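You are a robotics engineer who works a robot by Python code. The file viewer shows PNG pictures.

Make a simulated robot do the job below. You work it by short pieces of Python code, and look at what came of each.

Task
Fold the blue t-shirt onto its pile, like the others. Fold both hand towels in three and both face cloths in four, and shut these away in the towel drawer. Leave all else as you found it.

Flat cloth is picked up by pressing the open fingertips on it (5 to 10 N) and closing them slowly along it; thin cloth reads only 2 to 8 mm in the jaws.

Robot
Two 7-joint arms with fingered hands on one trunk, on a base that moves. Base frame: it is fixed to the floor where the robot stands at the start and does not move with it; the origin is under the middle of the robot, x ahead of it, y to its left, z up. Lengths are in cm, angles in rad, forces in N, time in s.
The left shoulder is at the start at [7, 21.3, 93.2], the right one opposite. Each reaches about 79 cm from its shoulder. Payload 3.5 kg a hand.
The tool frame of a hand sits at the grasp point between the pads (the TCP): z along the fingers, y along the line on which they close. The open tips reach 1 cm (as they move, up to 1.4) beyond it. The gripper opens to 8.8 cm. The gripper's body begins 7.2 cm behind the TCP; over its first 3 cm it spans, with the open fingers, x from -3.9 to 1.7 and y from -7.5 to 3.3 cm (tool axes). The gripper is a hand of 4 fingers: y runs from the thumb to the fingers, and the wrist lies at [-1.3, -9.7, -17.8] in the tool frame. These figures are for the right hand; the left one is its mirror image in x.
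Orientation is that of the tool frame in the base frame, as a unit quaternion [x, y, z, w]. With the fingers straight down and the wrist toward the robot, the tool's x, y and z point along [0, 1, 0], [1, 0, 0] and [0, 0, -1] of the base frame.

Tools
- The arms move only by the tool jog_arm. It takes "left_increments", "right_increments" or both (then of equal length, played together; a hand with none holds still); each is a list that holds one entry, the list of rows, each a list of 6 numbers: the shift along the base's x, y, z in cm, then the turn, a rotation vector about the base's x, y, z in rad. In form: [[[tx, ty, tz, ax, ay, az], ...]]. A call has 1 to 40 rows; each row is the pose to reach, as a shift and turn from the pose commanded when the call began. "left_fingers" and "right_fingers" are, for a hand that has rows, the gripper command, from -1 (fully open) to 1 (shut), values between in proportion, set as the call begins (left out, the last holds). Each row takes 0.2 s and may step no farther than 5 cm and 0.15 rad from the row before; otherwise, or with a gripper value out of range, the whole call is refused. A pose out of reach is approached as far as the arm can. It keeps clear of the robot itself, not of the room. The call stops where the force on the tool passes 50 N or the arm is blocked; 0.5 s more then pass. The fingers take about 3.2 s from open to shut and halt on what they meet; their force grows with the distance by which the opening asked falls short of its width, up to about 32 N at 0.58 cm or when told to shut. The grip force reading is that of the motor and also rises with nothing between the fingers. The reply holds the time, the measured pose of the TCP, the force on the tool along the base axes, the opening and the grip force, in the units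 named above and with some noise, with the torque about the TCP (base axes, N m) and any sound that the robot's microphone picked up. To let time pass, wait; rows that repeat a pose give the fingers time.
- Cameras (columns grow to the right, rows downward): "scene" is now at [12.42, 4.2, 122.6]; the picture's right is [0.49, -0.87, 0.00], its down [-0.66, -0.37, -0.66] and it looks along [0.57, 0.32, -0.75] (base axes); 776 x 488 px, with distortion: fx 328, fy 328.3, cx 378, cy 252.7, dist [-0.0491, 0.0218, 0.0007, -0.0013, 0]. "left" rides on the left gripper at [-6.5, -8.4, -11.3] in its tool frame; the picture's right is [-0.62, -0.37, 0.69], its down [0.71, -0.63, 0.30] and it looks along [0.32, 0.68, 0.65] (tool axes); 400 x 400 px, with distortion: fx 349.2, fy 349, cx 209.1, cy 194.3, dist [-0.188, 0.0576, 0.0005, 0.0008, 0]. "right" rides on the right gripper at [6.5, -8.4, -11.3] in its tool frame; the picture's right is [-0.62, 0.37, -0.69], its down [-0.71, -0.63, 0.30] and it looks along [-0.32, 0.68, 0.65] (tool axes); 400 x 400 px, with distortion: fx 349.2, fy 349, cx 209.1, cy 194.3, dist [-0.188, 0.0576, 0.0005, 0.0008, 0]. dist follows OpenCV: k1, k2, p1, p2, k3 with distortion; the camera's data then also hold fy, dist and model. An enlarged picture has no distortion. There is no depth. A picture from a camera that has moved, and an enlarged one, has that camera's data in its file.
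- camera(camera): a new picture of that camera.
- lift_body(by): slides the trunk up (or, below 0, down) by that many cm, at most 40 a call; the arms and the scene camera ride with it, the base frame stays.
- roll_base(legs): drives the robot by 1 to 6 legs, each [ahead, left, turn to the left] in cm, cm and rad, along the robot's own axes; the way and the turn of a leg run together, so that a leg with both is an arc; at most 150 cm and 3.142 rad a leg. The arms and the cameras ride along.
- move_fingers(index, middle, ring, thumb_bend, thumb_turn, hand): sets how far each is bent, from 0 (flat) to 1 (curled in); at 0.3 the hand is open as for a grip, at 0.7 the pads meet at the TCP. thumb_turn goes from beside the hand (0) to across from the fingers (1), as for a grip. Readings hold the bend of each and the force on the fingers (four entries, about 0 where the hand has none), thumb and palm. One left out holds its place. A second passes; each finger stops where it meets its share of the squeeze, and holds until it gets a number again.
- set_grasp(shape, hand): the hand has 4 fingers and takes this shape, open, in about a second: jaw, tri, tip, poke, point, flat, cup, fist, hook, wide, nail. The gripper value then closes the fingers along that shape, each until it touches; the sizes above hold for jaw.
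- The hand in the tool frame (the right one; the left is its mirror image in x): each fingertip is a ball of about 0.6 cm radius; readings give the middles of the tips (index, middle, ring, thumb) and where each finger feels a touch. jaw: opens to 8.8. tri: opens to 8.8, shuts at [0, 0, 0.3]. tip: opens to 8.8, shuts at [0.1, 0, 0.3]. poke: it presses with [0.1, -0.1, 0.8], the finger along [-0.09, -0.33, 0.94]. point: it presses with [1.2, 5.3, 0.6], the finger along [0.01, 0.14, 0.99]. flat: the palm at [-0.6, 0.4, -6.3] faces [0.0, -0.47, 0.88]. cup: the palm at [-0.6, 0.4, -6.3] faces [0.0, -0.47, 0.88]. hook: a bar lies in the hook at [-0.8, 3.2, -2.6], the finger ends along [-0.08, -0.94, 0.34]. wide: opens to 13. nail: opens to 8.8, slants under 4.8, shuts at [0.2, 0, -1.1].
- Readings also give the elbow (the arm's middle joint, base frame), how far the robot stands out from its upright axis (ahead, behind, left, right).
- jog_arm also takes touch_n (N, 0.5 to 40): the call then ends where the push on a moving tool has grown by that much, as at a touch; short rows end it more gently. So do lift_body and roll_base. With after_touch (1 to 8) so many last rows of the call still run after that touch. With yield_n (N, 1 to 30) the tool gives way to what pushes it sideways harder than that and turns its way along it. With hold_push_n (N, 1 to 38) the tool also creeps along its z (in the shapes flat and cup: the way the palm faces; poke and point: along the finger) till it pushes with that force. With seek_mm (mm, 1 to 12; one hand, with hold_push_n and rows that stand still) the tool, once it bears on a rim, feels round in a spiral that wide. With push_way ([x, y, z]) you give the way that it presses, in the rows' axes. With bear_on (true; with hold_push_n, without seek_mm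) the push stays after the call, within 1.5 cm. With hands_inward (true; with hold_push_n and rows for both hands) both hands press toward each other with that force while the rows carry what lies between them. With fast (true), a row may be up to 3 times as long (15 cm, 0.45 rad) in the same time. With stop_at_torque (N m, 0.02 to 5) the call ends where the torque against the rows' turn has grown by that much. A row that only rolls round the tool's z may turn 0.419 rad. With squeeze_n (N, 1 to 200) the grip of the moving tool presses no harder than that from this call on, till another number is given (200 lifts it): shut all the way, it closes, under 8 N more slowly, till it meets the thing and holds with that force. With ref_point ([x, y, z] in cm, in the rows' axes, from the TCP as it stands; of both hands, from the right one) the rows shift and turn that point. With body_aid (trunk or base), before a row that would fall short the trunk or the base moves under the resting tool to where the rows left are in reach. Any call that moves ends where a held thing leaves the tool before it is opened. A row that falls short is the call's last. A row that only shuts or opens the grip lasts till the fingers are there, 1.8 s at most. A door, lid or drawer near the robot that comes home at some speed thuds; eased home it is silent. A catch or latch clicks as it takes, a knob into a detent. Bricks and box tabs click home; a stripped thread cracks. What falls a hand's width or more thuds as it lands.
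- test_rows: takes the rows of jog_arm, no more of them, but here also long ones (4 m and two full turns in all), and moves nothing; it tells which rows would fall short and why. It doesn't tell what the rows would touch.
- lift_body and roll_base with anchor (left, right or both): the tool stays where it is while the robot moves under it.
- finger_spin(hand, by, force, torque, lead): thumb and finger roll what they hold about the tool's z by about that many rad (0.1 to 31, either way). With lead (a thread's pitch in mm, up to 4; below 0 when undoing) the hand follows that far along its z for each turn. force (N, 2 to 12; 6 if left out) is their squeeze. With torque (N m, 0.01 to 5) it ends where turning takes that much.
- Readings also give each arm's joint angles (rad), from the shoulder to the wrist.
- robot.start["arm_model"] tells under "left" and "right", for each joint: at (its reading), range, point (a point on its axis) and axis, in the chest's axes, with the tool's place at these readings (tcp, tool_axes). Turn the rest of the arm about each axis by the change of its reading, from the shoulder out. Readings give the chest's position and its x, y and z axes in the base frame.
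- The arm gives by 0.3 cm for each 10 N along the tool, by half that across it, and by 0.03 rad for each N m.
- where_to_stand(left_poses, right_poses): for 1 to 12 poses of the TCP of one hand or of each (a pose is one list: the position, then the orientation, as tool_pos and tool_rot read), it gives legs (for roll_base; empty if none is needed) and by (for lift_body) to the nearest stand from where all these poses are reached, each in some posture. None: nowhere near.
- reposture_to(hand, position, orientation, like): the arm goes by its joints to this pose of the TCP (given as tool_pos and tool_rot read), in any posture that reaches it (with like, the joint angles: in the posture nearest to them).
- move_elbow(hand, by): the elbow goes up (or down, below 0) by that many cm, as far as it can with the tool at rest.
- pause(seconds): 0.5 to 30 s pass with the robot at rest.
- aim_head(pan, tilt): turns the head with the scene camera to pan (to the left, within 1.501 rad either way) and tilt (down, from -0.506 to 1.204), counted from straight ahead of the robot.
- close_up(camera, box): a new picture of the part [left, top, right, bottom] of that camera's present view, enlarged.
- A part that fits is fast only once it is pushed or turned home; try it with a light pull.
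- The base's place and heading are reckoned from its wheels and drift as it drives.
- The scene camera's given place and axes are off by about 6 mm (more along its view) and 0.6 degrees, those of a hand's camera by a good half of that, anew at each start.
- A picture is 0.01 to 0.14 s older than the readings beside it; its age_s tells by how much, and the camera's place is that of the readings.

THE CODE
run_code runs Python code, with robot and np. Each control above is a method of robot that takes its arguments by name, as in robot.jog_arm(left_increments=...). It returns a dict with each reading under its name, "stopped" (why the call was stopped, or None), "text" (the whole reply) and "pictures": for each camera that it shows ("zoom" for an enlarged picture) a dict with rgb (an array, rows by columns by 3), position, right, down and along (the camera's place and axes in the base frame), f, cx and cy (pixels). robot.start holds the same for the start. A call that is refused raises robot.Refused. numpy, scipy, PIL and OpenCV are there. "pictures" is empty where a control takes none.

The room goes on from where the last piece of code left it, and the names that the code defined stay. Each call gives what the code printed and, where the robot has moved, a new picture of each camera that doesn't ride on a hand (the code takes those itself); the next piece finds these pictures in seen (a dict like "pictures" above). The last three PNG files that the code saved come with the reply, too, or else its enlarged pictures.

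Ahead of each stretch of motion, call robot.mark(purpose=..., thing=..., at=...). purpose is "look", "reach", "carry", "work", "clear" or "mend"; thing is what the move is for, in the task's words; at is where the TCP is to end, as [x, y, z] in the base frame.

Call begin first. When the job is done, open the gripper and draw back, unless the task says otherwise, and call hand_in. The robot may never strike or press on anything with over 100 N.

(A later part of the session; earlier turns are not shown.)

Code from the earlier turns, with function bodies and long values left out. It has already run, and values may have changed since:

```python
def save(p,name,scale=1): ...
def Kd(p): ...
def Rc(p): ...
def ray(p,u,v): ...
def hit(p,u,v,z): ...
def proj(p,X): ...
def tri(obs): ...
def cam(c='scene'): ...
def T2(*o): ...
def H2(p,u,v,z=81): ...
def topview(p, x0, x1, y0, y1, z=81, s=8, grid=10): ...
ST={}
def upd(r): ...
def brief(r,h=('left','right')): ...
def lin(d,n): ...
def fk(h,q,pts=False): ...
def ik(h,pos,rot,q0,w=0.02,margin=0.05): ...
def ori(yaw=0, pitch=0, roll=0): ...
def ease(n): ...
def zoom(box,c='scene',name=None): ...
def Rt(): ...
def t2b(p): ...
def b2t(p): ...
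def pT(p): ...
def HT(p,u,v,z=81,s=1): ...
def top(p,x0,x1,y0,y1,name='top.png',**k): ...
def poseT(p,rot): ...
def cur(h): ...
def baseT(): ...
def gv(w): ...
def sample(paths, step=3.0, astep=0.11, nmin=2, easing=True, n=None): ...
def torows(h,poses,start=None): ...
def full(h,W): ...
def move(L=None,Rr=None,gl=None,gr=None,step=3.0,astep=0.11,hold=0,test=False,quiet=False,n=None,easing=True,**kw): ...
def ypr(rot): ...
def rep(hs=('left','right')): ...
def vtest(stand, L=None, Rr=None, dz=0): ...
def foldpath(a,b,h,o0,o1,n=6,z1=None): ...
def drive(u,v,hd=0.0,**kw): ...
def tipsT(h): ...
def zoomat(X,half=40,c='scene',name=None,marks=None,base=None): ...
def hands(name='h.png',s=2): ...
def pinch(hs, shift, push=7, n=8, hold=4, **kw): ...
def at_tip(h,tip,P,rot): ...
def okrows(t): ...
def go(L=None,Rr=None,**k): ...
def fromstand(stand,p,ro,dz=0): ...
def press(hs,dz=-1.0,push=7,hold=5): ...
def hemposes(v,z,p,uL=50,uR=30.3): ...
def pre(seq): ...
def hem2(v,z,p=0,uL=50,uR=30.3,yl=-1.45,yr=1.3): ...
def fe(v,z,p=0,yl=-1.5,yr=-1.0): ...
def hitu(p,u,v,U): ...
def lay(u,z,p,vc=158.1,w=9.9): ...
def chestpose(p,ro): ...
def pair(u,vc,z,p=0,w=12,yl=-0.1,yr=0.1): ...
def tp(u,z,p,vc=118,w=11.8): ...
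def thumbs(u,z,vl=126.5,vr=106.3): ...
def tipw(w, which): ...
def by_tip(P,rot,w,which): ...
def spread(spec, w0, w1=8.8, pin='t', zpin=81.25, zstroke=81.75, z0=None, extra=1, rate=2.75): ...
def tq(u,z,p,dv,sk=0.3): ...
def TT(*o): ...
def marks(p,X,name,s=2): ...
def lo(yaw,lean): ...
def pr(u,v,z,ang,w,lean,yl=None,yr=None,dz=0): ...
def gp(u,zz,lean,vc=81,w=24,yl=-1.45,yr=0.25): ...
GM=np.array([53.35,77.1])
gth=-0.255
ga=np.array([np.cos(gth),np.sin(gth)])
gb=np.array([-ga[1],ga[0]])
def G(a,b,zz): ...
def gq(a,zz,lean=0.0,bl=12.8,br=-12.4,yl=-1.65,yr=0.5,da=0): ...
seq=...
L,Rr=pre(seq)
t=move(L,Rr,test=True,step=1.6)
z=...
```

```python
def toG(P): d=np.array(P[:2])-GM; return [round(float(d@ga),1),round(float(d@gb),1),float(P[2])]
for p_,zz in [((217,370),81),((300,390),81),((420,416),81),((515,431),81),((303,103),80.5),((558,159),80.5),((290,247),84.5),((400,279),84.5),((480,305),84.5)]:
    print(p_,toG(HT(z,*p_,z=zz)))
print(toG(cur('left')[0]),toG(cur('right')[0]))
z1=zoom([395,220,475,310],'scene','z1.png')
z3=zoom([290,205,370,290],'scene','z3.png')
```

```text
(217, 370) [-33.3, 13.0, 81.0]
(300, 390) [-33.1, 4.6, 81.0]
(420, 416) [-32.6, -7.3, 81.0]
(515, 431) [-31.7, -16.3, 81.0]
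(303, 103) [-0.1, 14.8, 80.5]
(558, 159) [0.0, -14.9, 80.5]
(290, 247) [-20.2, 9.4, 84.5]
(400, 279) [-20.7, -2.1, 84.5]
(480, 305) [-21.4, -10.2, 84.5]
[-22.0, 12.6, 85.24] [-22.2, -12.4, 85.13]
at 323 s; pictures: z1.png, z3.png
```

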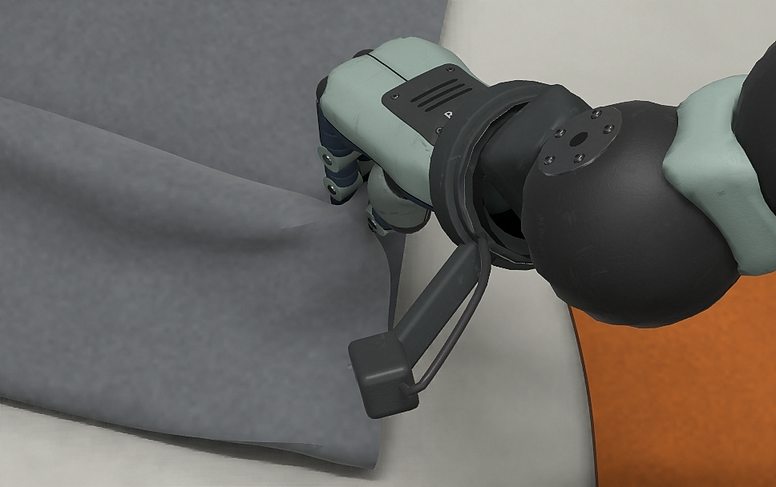

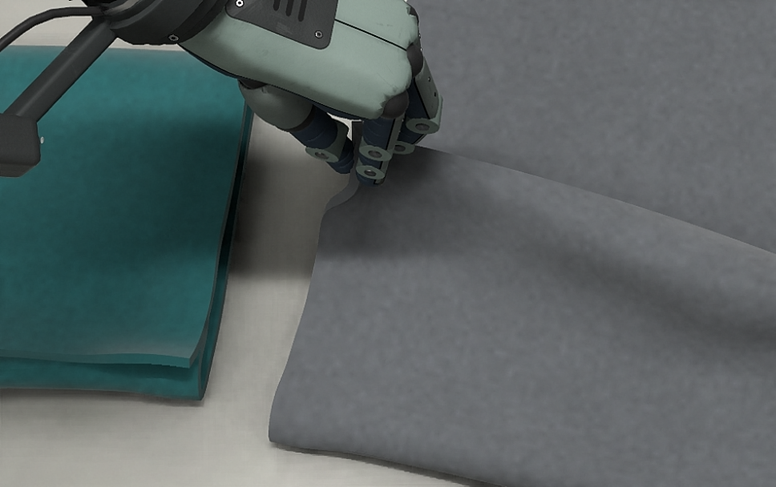

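```python
robot.mark(purpose='work',thing='grey hand towel, first fold',at=list(t2b(G(-22.3,12.4,83.2))))
r=go([(G(-22.3,12.3,83.3),lo(-1.65,0))],[(G(-23.6,-12.7,83.4),lo(0.5,0))],step=0.9)
robot.mark(purpose='clear',thing='grey hand towel',at=list(t2b(G(-17,14,90))))
L=[(G(-22.0,13.0,83.2),lo(-1.65,0)),(G(-21.2,14.6,83.6),lo(-1.65,0)),(G(-20.5,15.2,86),lo(-1.6,0)),(G(-18,14.5,91),lo(-1.3,0))]
Rr=[(G(-23.1,-13.1,83.3),lo(0.5,0)),(G(-21.8,-14.2,83.6),lo(0.5,0)),(G(-20.8,-15,86),lo(0.5,0)),(G(-18,-14.5,91),lo(0.35,0))]
r=go(L,Rr,gl=gv(3.0),gr=gv(3.0),step=1.2,n=13)
S=cam('scene')
z=zoom([290,160,480,320],'scene','z.png')
HL,HR=hands('h.png')
```

```text
t 324.5 stopped: None baseT [-11.96  81.83   0.  ] chest z 127.26
   left [34.8 94.7 83.3] ypr [-1.65  0.    0.  ] F [-0.8, -2.9, 0.3] gap 0.0 grip 17.6 ff [0.1, 0.0, 0.0, 0.1, 0.1, 0.0] q [1.49, 0.52, 0.81, 1.36, 0.24, -0.49, -2.17]
   right [27.3 70.9 83.4] ypr [ 0.5  -0.01  0.  ] F [1.0, 3.1, 0.1] gap 0.0 grip 17.6 ff [0.1, 0.1, 0.1, 0.0, 0.1, 0.1] q [1.41, 0.69, 0.8, 2.04, 0.1, 0.8, -1.29]
t 327.4 stopped: None baseT [-11.97  81.84   0.  ] chest z 127.15
   left [39.6 95.7 91. ] ypr [-1.3 -0.  -0. ] F [0.0, -0.1, 0.0] gap 3.12 grip 0.1 ff [0.0, 0.0, 0.0, 0.1, 0.1, 0.0] q [1.63, 0.65, 0.94, 1.49, 0.37, -0.34, -1.89]
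   right [32.2 67.5 91. ] ypr [ 0.35  0.   -0.01] F [0.0, 0.2, 0.0] gap 3.15 grip 0.0 ff [0.1, 0.0, 0.0, 0.0, 0.0, 0.0] q [1.67, 0.77, 0.88, 2.12, 0.47, 0.72, -0.92]
at 327 s; pictures: scene, z.png, h.png
```

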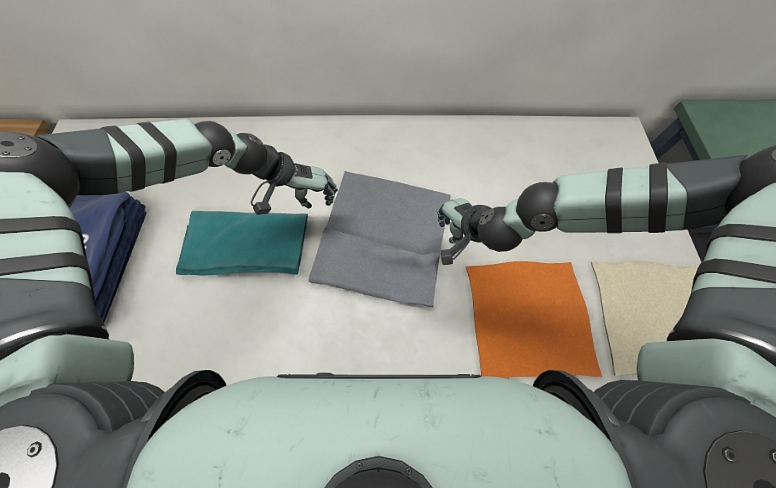

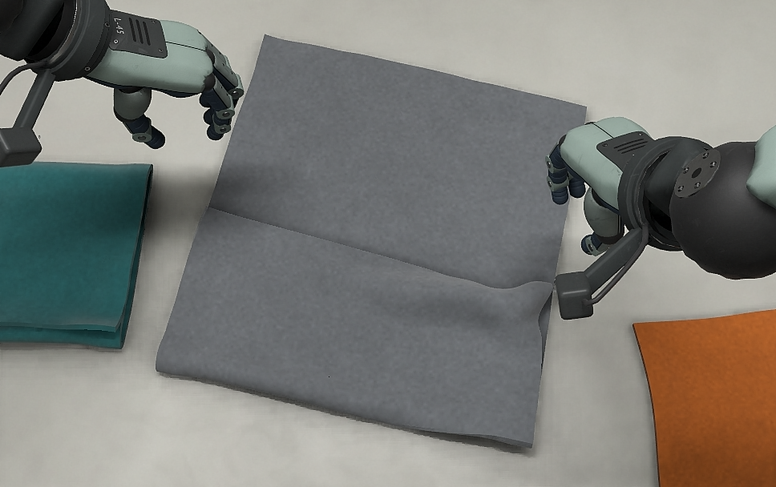

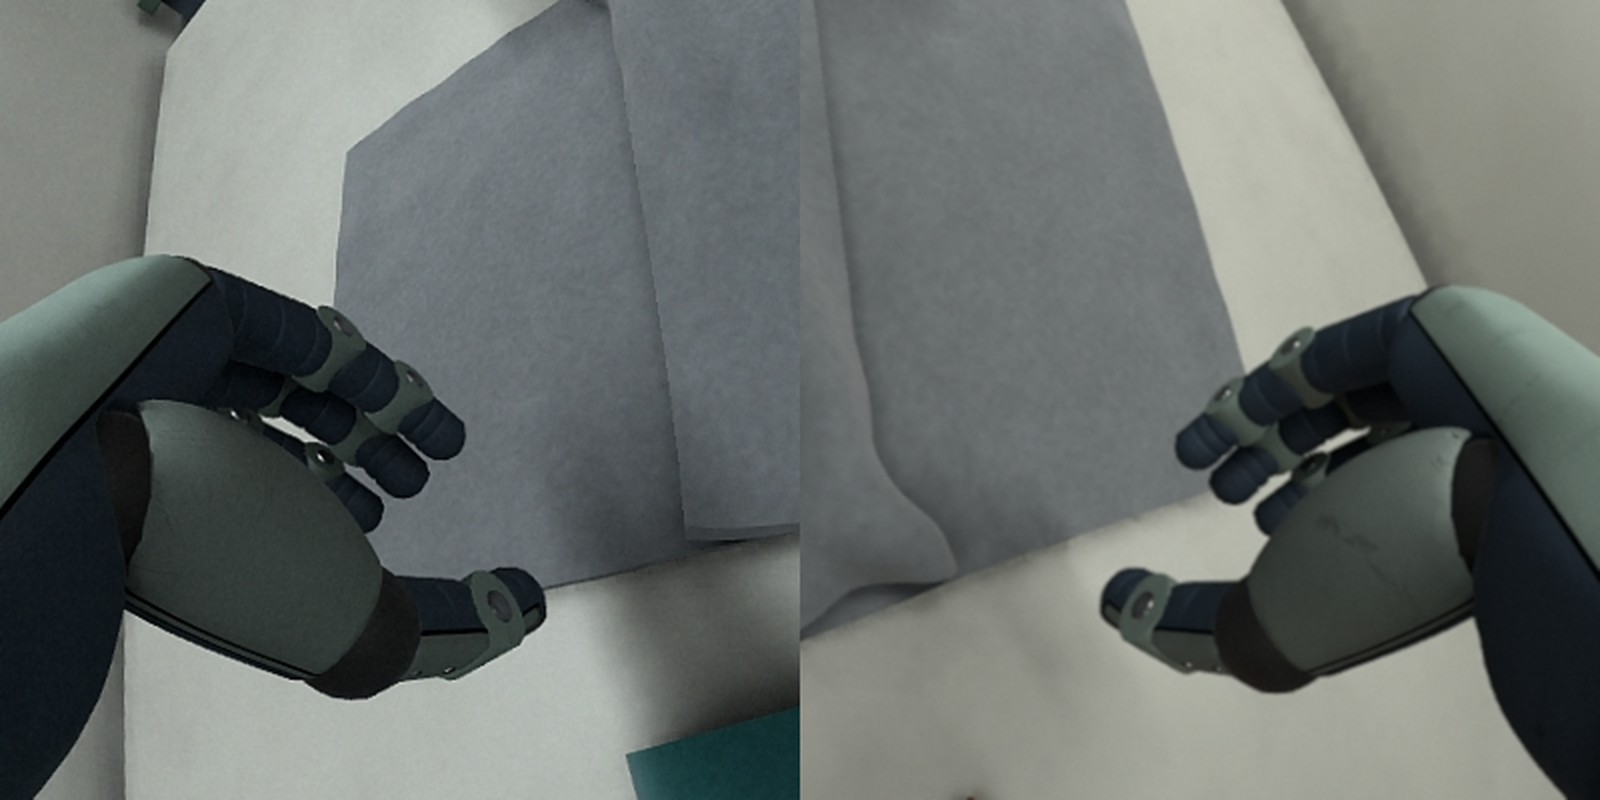

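```python
for p_,zz in [((156,370),81),((340,415),81),((533,447),81),((265,35),80.5),((587,107),80.5),((209,208),81.2),((380,253),81.2),((497,288),81.5),((552,283),81.3)]:
    print(p_,toG(HT(z,*p_,z=zz)))
print('L',toG(HT(HL,685,526,81.2,2)),toG(HT(HL,347,153,80.5,2)), 'R',toG(HT(HR,158,575,81.2,2)))
st=(*(GM-65.5*ga),gth); print(st)
def gs(a,zz,pitch=0.0,bl=12.4,br=-12.4,y=0.1): return (G(a,bl,zz),ori(gth-y,pitch)),(G(a,br,zz),ori(gth+y,pitch))
seq=[gs(-8,88),gs(-1.3,84,-0.07),gs(-1.3,81.2,-0.07),gs(-3,86),gs(-9,92),gs(-18,93),gs(-26,88,y=0.25),gs(-31,84,y=0.3),gs(-35,84,y=0.4)]
L,Rr=pre(seq)
print(vtest(st,L,Rr))
```

```text
(156, 370) [-33.3, 13.2, 81.0]
(340, 415) [-33.0, -1.6, 81.0]
(533, 447) [-31.7, -16.3, 81.0]
(265, 35) [-0.1, 14.9, 80.5]
(587, 107) [-0.2, -15.0, 80.5]
(209, 208) [-18.7, 13.8, 81.2]
(380, 253) [-19.1, -1.1, 81.2]
(497, 288) [-19.7, -10.9, 81.5]
(552, 283) [-18.1, -15.2, 81.3]
L [-19.4, 13.4, 81.2] [-0.6, -15.3, 80.5] R [-19.0, -14.7, 81.2]
(np.float64(-10.0319458676017), np.float64(93.62207426555176), -0.255)
['every row is in reach']
at 327 s; pictures: scene
```

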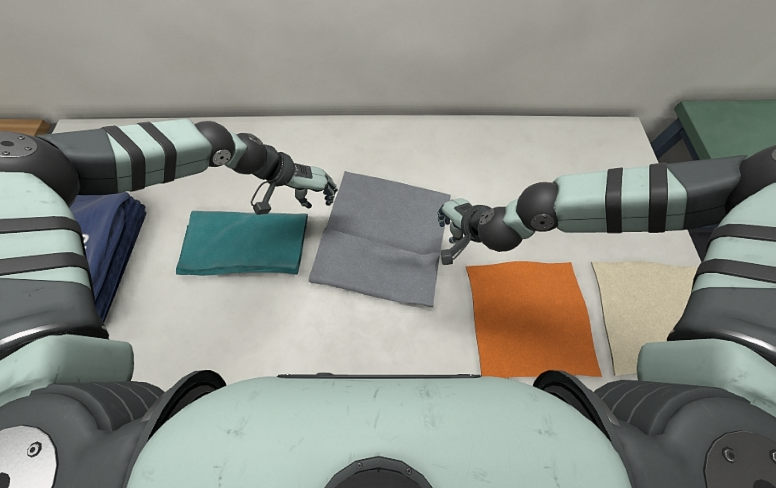

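```python
robot.mark(purpose='reach',thing='grey hand towel, far corners',at=list(t2b(G(-1.3,12.4,84))))
r=drive(-10.0,93.2,gth)
seq=[gs(-6,88.5,-0.03,y=0.2),gs(-1.4,84.5,-0.07,y=0.05)]
L,Rr=pre(seq)
r=go(L,Rr,gl=gv(2.5),gr=gv(2.5),step=2.6)
HL,HR=hands('h.png')
S=cam('scene')
print([toG(t) for t in tipsT('left').round(1)],[toG(t) for t in tipsT('right').round(1)])
```

```text
t 329.3 stopped: None baseT [-10.4   92.68  -0.26] chest z 127.17
   left [43.5 93.5 91. ] ypr [-1.56 -0.   -0.  ] F [0.0, -0.2, 0.1] gap 3.12 grip 0.1 ff [0.1, 0.0, 0.0, 0.1, 0.0, 0.1] q [1.63, 0.65, 0.94, 1.49, 0.37, -0.34, -1.89]
   right [29.1 68.  91. ] ypr [ 0.09  0.   -0.01] F [0.4, 0.2, -0.2] gap 3.15 grip 0.0 ff [0.1, 0.0, 0.1, 0.1, 0.0, 0.0] q [1.67, 0.77, 0.88, 2.12, 0.47, 0.72, -0.92]
t 333.4 stopped: None baseT [-10.41  92.68  -0.26] chest z 127.18
   left [55.1 89.3 84.5] ypr [-0.31 -0.07 -0.  ] F [-0.1, -0.1, -0.1] gap 2.7 grip 0.1 ff [0.0, 0.0, 0.0, 0.0, 0.0, 0.1] q [1.36, 0.25, 1.14, 0.91, 0.61, 0.24, -0.91]
   right [49.  65.3 84.5] ypr [-0.2  -0.07 -0.  ] F [0.2, 0.2, -0.1] gap 2.45 grip 0.0 ff [0.0, 0.0, 0.0, 0.1, 0.1, 0.0] q [1.41, 0.19, 0.99, 0.9, 0.57, 0.19, -0.79]
[[0.5, 11.7, 84.1], [0.6, 13.1, 84.1], [0.6, 14.4, 84.3], [-3.3, 12.5, 84.4]] [[0.5, -11.9, 84.1], [0.6, -13.3, 84.0], [0.8, -14.7, 84.3], [-3.2, -12.5, 84.4]]
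at 333 s; pictures: scene, h.png
```

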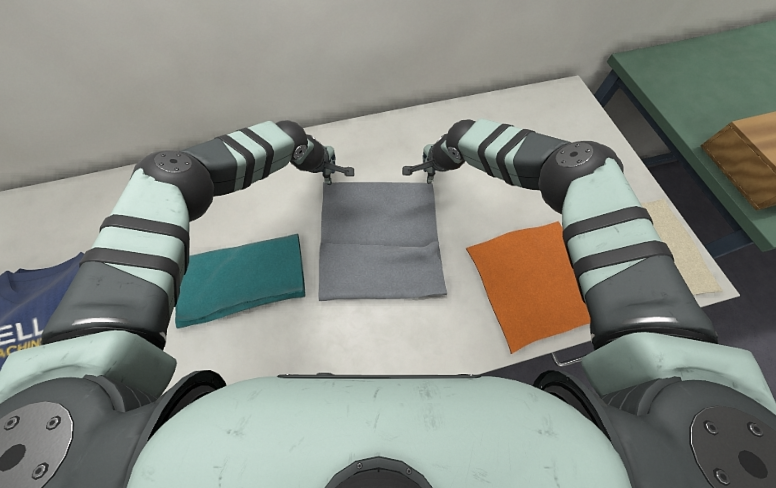

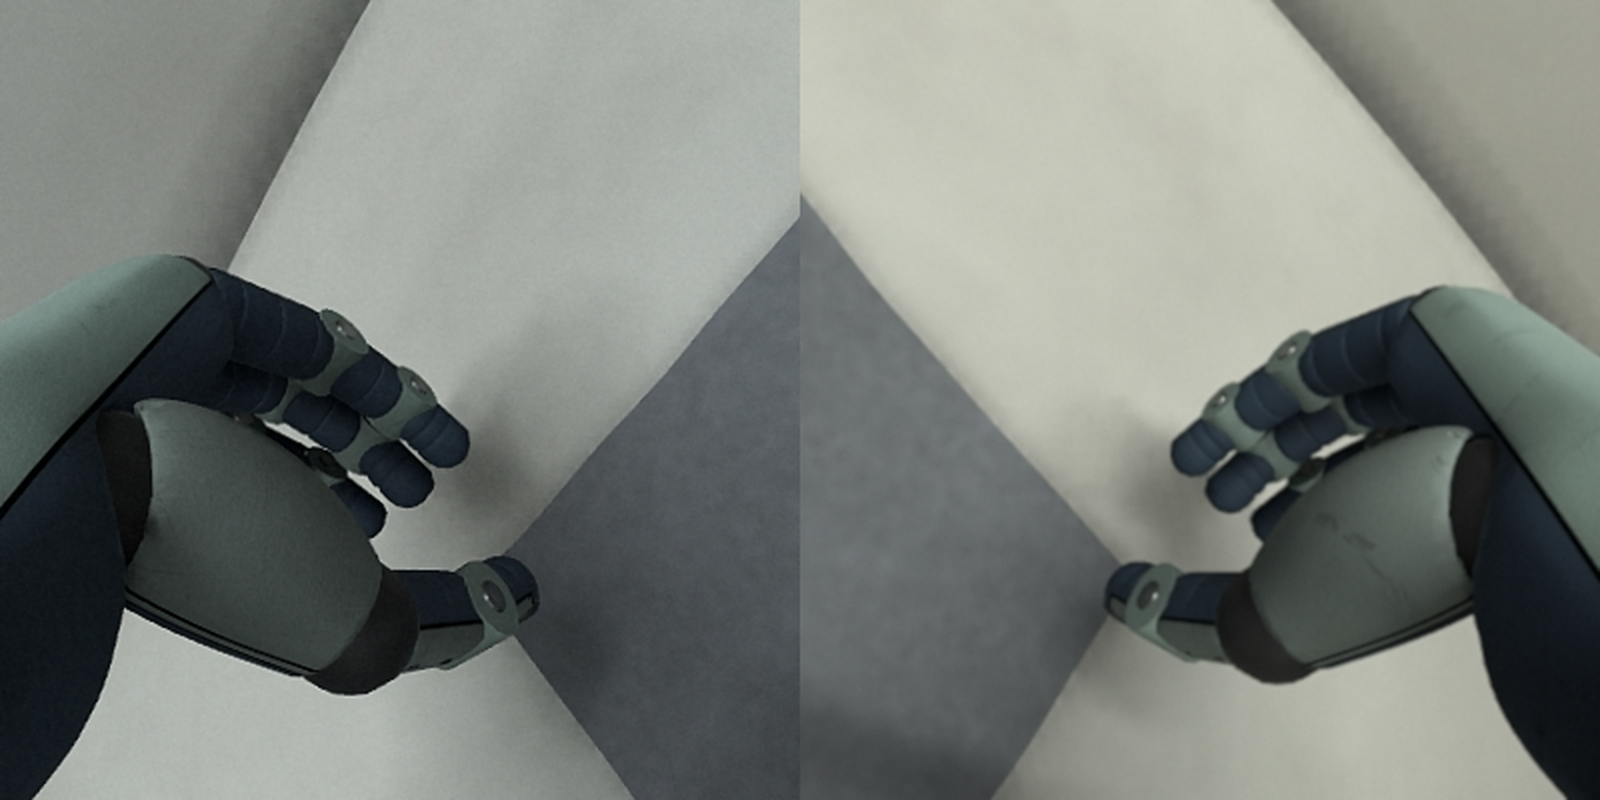

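```python
print('L far',[toG(HT(HL,*p,80.6,2)) for p in [(510,545),(600,445),(700,330)]],'side',[toG(HT(HL,*p,80.3,2)) for p in [(516,640),(632,797)]])
print('R far',[toG(HT(HR,*p,80.6,2)) for p in [(317,560),(200,435),(100,320)]],'side',[toG(HT(HR,*p,80.6,2)) for p in [(310,620),(193,797)]])
z=zoom([300,150,470,320],'scene','z.png')
```

```text
L far [[-0.8, 13.3, 80.6], [-0.8, 9.6, 80.6], [-0.7, 5.8, 80.6]] side [[-2.8, 14.9, 80.3], [-7.6, 14.6, 80.3]]
R far [[-1.3, -13.5, 80.6], [-1.3, -8.9, 80.6], [-1.3, -5.3, 80.6]] side [[-2.6, -14.3, 80.6], [-7.7, -14.4, 80.6]]
at 333 s; pictures: z.png
```

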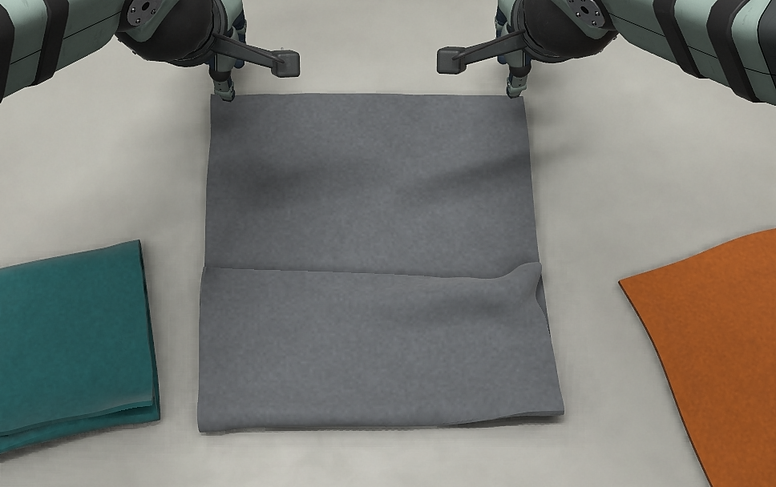

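```python
robot.mark(purpose='reach',thing='grey hand towel, far corners',at=list(t2b(G(-1.8,12.5,81.3))))
r=go([(G(-1.8,12.5,82.2),ori(gth-0.05,-0.07))],[(G(-2.2,-12.0,82.2),ori(gth+0.05,-0.07))],step=1.2)
press(['left','right'],dz=-0.7,push=7,hold=4)
print([toG(t) for t in tipsT('left').round(1)],[toG(t) for t in tipsT('right').round(1)])
HL,HR=hands('h.png')
```

```text
t 335.1 stopped: None baseT [-10.41  92.68  -0.26] chest z 127.18
   left [54.8 89.8 82.2] ypr [-0.31 -0.08  0.01] F [0.2, -0.2, -0.1] gap 2.7 grip 0.0 ff [0.1, 0.1, 0.0, 0.1, 0.1, 0.1] q [1.32, 0.22, 1.11, 0.84, 0.57, 0.22, -0.93]
   right [48.2 66.  82.2] ypr [-0.21 -0.07 -0.  ] F [0.1, 0.1, 0.2] gap 2.45 grip 0.1 ff [0.0, 0.1, 0.0, 0.0, 0.0, 0.1] q [1.36, 0.18, 0.98, 0.88, 0.54, 0.21, -0.77]
t 336.6 stopped: None baseT [-10.41  92.67  -0.26] chest z 127.19
   left [54.8 89.7 81.1] ypr [-0.3  -0.07  0.  ] F [1.1, -0.6, 6.2] gap 2.02 grip 2.0 ff [1.0, 1.6, 0.0, 0.0, 0.0, 0.0] q [1.28, 0.19, 1.1, 0.78, 0.53, 0.21, -0.94]
   right [48.2 66.  81.1] ypr [-0.21 -0.06 -0.  ] F [-0.3, -1.1, 7.9] gap 2.42 grip 0.2 ff [4.9, 0.1, 0.0, 0.0, 0.0, 0.0] q [1.32, 0.14, 0.96, 0.8, 0.51, 0.19, -0.78]
  >> left_mean force: [0.4, 0.18, 6.35]
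  >> left_touch: [[-0.8, 1.2, 0.96], [0.6, 1.33, 0.9], -, -]
  >> right_mean force: [-0.19, -0.43, 6.78]
  >> right_touch: [[0.92, 1.77, 0.97], -, -, -]
[[-0.7, 12.0, 80.8], [-0.2, 13.3, 80.8], [-0.6, 14.7, 80.9], [-2.5, 12.5, 81.1]] [[-0.5, -11.5, 80.7], [-0.3, -12.9, 80.6], [-0.1, -14.3, 81.0], [-4.2, -12.3, 80.9]]
at 337 s; pictures: scene, h.png
```

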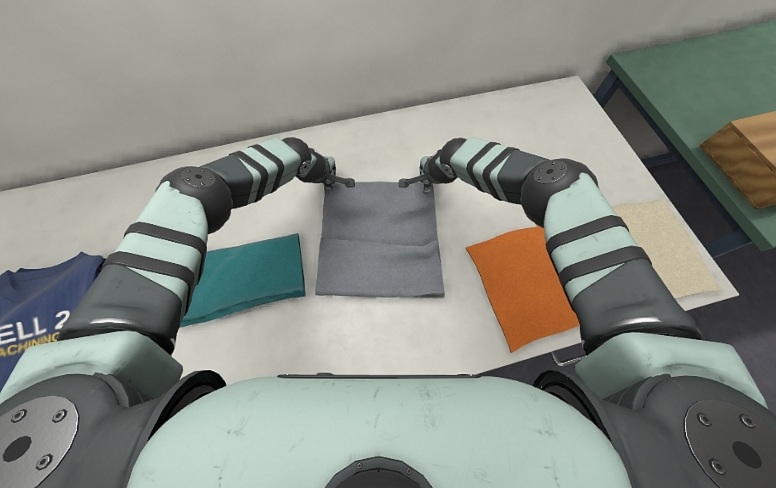

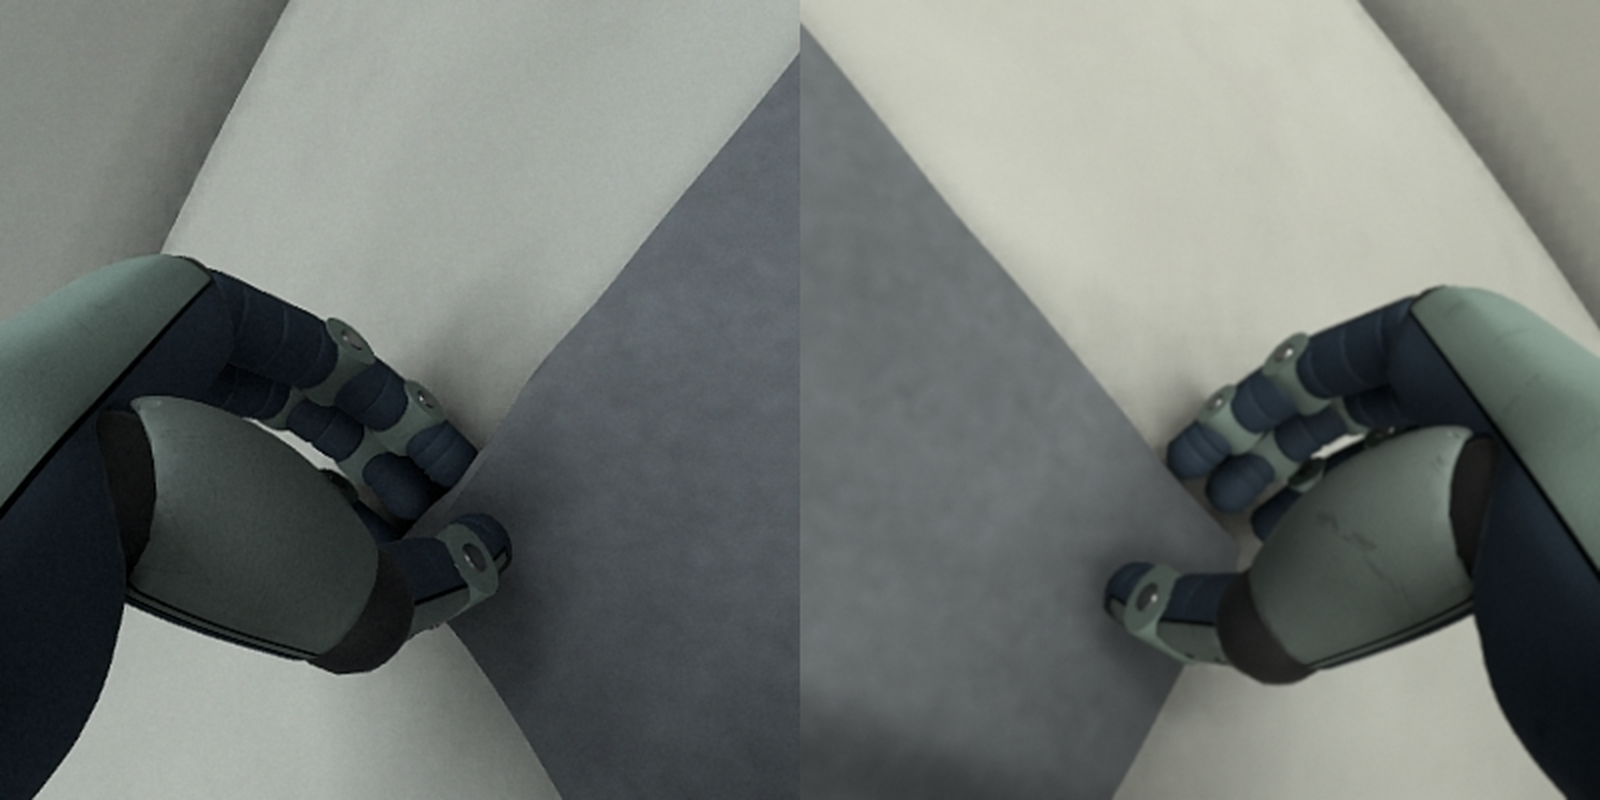

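```python
pinch(['left','right'],{'left':tuple(-0.5*ga),'right':tuple(-0.5*ga)},push=6.5,n=5,hold=5,squeeze_n=16)
print(ST['left_fingertips'],ST['right_fingertips'])
HL,HR=hands('h.png')
```

```text
t 339.3 stopped: None baseT [-10.41  92.67  -0.26] chest z 127.19
   left [54.4 89.8 81.2] ypr [-0.3  -0.06  0.  ] F [1.1, -0.6, 6.2] gap 0.82 grip 16.0 ff [1.3, 0.0, 0.0, 0.1, 0.1, 0.1] q [1.29, 0.21, 1.1, 0.82, 0.53, 0.23, -0.92]
   right [47.7 66.1 81.1] ypr [-0.21 -0.07 -0.  ] F [-0.6, -0.5, 7.8] gap 0.0 grip 16.0 ff [0.0, 0.1, 0.1, 0.0, 0.0, 0.0] q [1.33, 0.16, 0.96, 0.85, 0.52, 0.21, -0.77]
  >> left_mean force: [1.12, -0.47, 6.61]
  >> left_touch: [[-0.77, 1.08, 1.03], -, -, -]
  >> right_mean force: [0.03, -0.09, 6.85]
[[-0.49, 0.99, 0.3], [0.91, 0.89, 0.25], [2.31, 0.52, 0.1], [-0.12, -0.33, -0.07]] [[0.92, 0.26, 0.32], [-0.78, 0.06, 0.4], [-2.26, -0.23, 0.04], [0.24, -1.13, 0.19]]
at 340 s; pictures: scene, h.png
```

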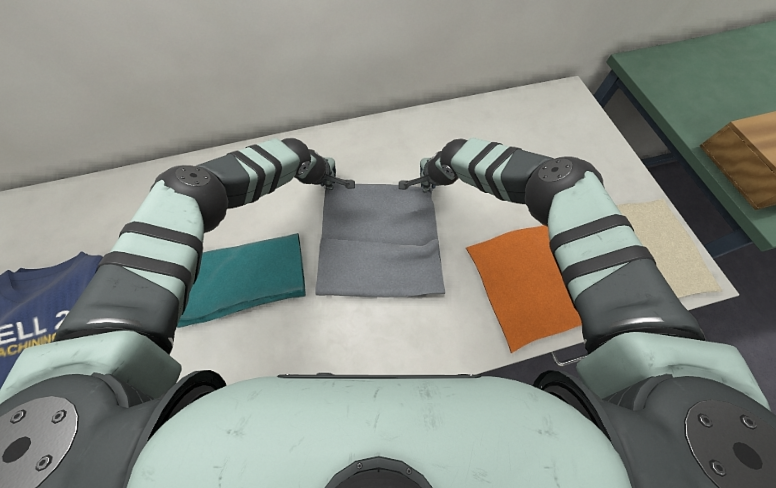

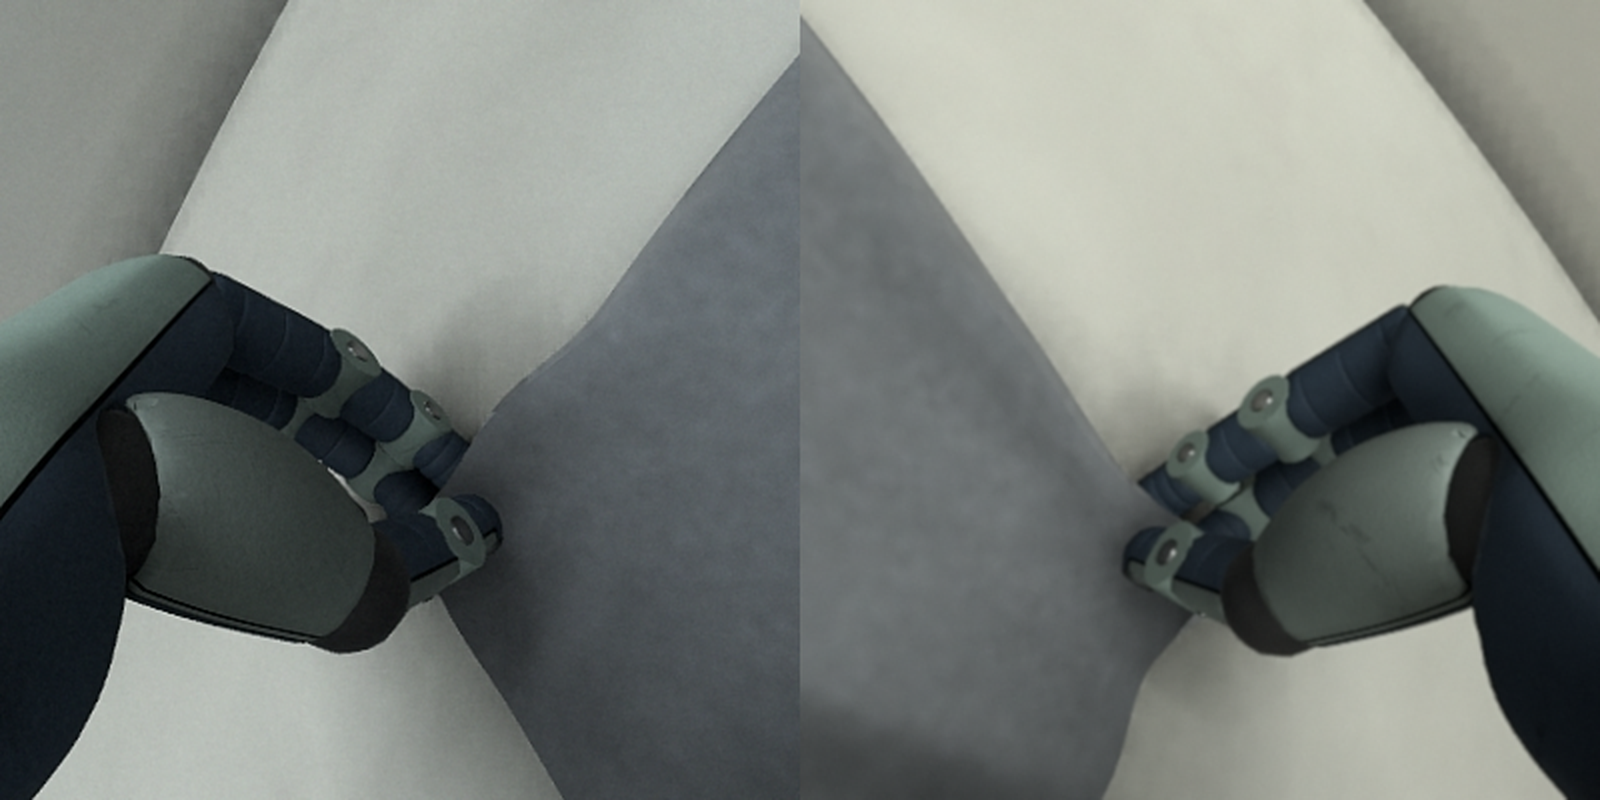

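```python
def gs2(a,zz,pitch=0.0,y=0.05,db=0): return (G(a,12.5+db,zz),ori(gth-y,pitch)),(G(a-0.4,-12.0+db,zz),ori(gth+y,pitch))
seq=[gs2(-3,84.5,-0.07),gs2(-6,88.7,-0.05),gs2(-11,92.2,-0.03,0.1,-0.2),gs2(-17,93.6,0,0.15,-0.4)]
L,Rr=pre(seq)
robot.mark(purpose='work',thing='grey hand towel, second fold',at=list(t2b(G(-31,12,84))))
r=go(L,Rr,step=1.9)
print(ST['left_fingertips'],ST['right_fingertips'])
HL,HR=hands('h.png')
z=zoom([300,150,470,320],'scene','z.png')
```

```text
t 343.5 stopped: None baseT [-10.41  92.68  -0.26] chest z 127.07
   left [39.8 93.2 93.3] ypr [-0.4  -0.01  0.01] F [-0.1, -0.5, -0.1] gap 0.37 grip 15.7 ff [0.0, 0.0, 0.0, 0.1, 0.0, 0.1] q [1.61, 0.65, 1.14, 1.99, 0.87, 0.71, -0.55]
   right [33.2 69.5 93.3] ypr [-0.1 -0.   0. ] F [0.3, 0.2, -0.4] gap 0.0 grip 16.7 ff [0.2, 0.0, 0.0, 0.1, 0.0, 0.1] q [1.71, 0.57, 0.99, 2.01, 0.79, 0.7, -0.45]
[[-0.6, 1.04, 0.36], [0.96, 0.57, 0.17], [2.24, 0.19, 0.07], [-0.21, -0.49, 0.11]] [[0.41, 0.28, 0.42], [-0.98, 0.11, 0.39], [-2.26, -0.23, 0.04], [-0.03, -0.98, 0.2]]
at 344 s; pictures: scene, h.png, z.png
```

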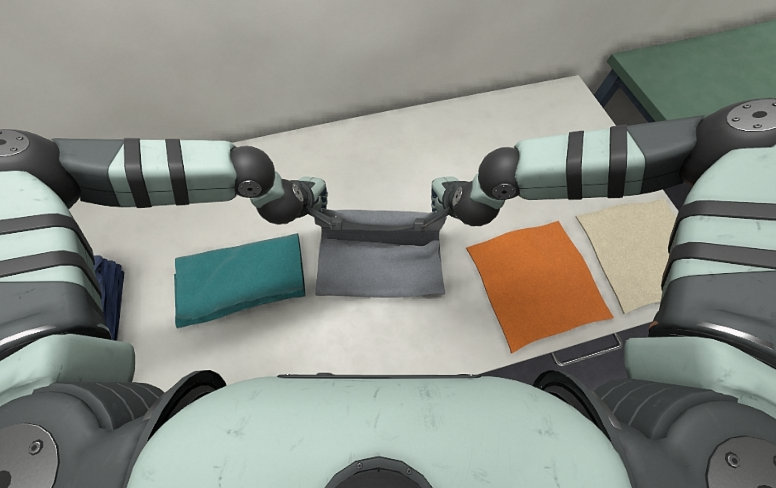

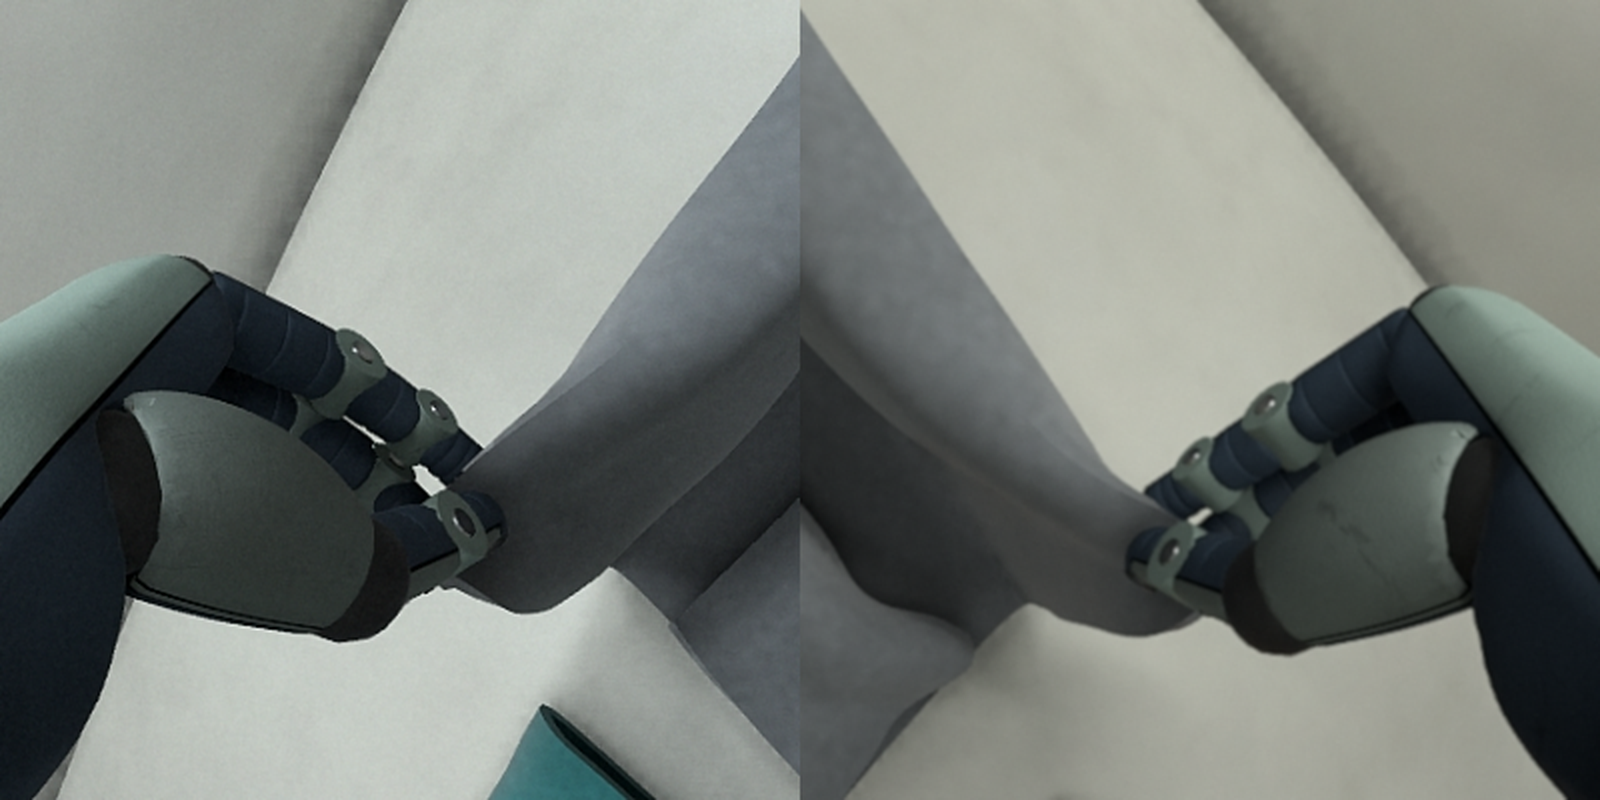

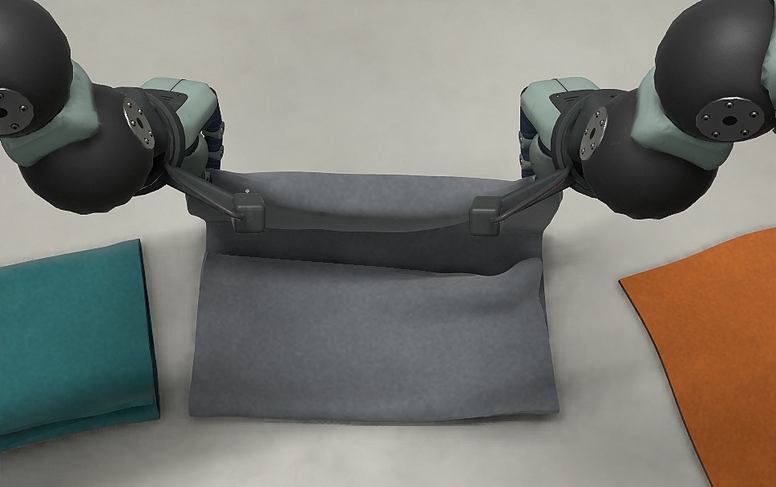

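```python
print([toG(HT(z,*p_,z=81)) for p_ in [(190,415),(370,422),(559,412)]],[toG(HT(z,*p_,z=81.3)) for p_ in [(207,254),(400,268),(541,258)]])
seq=[gs2(-22,92,0.05,0.2,-0.5),gs2(-26.5,88.6,0.12,0.27,-0.6),gs2(-29.5,85,0.2,0.33,-0.7)]
L,Rr=pre(seq)
r=go(L,Rr,step=1.7)
print(ST['left_fingertips'],ST['right_fingertips'])
HL,HR=hands('h.png')
z=zoom([300,190,470,330],'scene','z.png')
```

```text
[[-32.1, 14.0, 81.0], [-32.6, -0.7, 81.0], [-31.7, -16.0, 81.0]] [[-17.6, 13.6, 81.3], [-19.0, -3.2, 81.3], [-17.9, -15.5, 81.3]]
t 347.2 stopped: None baseT [-10.41  92.68  -0.26] chest z 127.12
   left [27.8 95.9 84.9] ypr [-0.59  0.2  -0.  ] F [0.0, -0.1, -0.1] gap 0.35 grip 16.5 ff [0.1, 0.1, 0.0, 0.0, 0.1, 0.0] q [1.22, 0.68, 0.54, 2.17, -1.01, 1.01, -2.02]
   right [21.4 72.4 85. ] ypr [0.08 0.2  0.  ] F [0.6, 0.1, 0.2] gap 0.0 grip 16.0 ff [0.0, 0.0, 0.0, 0.0, 0.0, 0.0] q [1.36, 0.44, 0.25, 2.16, -1.24, 1.09, -1.91]
[[-0.6, 1.04, 0.36], [0.98, 0.51, 0.21], [2.24, 0.19, 0.07], [-0.28, -0.3, 0.12]] [[0.33, 0.27, 0.39], [-0.98, 0.11, 0.39], [-2.26, -0.23, 0.04], [-0.03, -0.98, 0.2]]
at 347 s; pictures: scene, h.png, z.png
```

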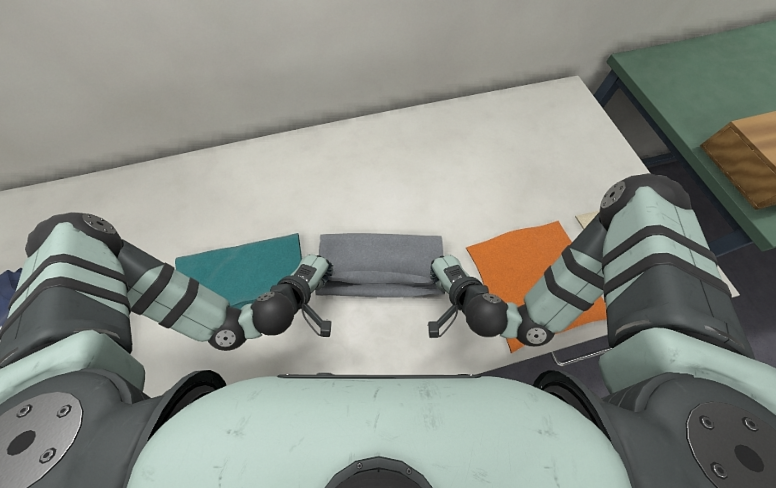

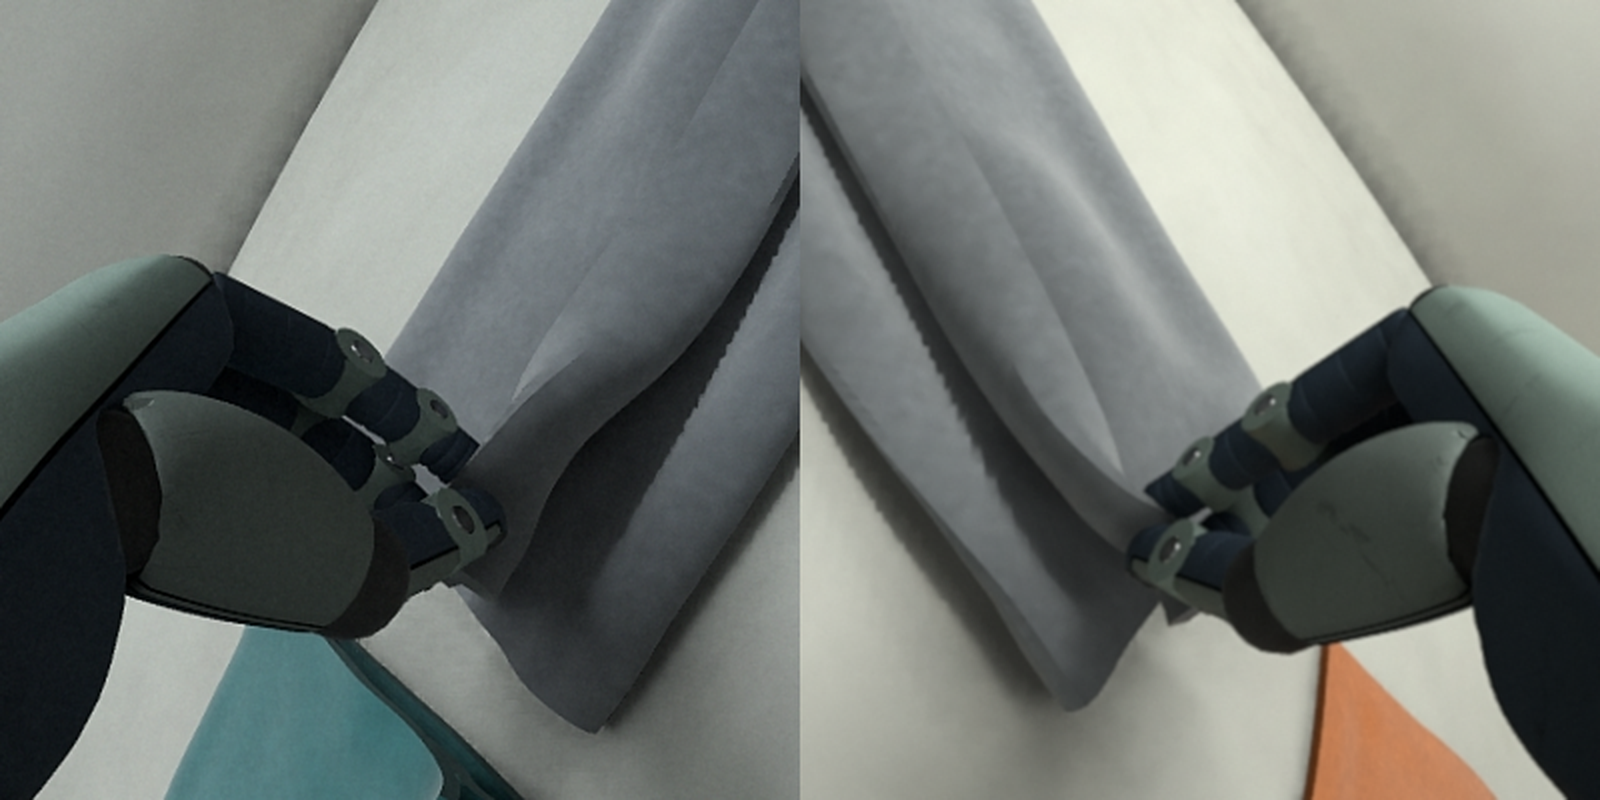

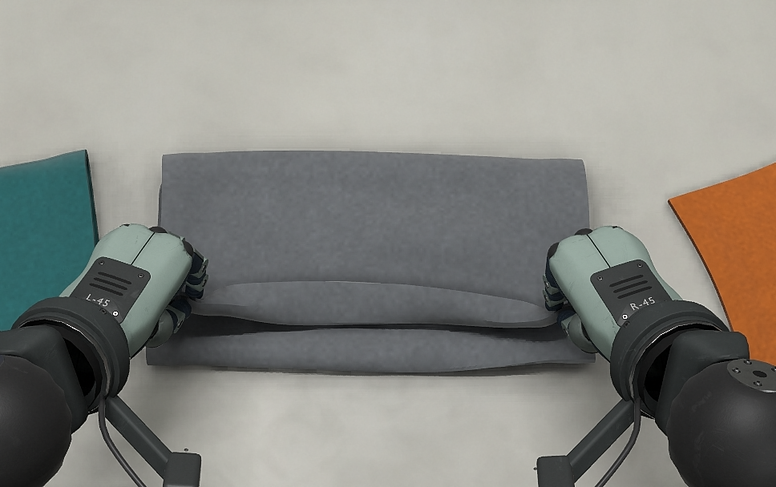

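```python
print([toG(HT(z,*p_,z=82)) for p_ in [(163,155),(370,151),(583,160)]],[toG(HT(z,*p_,z=81)) for p_ in [(147,364),(370,374),(595,363)]],[toG(HT(z,*p_,z=84)) for p_ in [(370,282),(370,325)]])
L=[(G(-29.5,12.3,84.3),ori(gth-0.25,0.3))]; Rr=[(G(-29.9,-13.4,84.3),ori(gth+0.25,0.3))]
r=go(L,Rr,step=0.7,astep=0.05)
print(ST['left_fingertips'],ST['right_fingertips'])
HL,HR=hands('h.png')
z=zoom([300,190,470,330],'scene','z.png')
```

```text
[[-17.0, 14.0, 82.0], [-16.6, -0.9, 82.0], [-17.3, -16.1, 82.0]] [[-32.1, 14.0, 81.0], [-32.8, -0.9, 81.0], [-32.0, -16.0, 81.0]] [[-27.3, -0.9, 84.0], [-30.3, -0.9, 84.0]]
t 348.5 stopped: None baseT [-10.41  92.68  -0.26] chest z 127.15
   left [27.9 96.4 84.3] ypr [-0.51  0.3   0.  ] F [0.0, -1.7, -0.2] gap 0.35 grip 16.0 ff [0.0, 0.0, 0.0, 0.0, 0.0, 0.0] q [1.01, 0.64, 0.6, 2.09, -1.41, 0.94, -2.35]
   right [21.  71.7 84.3] ypr [-0.   0.3  0. ] F [0.3, 0.9, 0.0] gap 0.0 grip 16.2 ff [0.0, 0.0, 0.0, 0.1, 0.0, 0.0] q [0.99, 0.64, 0.6, 2.1, -1.46, 0.94, -2.4]
[[-0.5, 1.1, 0.36], [0.98, 0.51, 0.21], [2.24, 0.19, 0.07], [-0.19, -0.31, 0.12]] [[0.33, 0.27, 0.39], [-1.02, 0.07, 0.4], [-2.26, -0.23, 0.04], [-0.01, -0.91, 0.11]]
at 348 s; pictures: scene, h.png, z.png
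```

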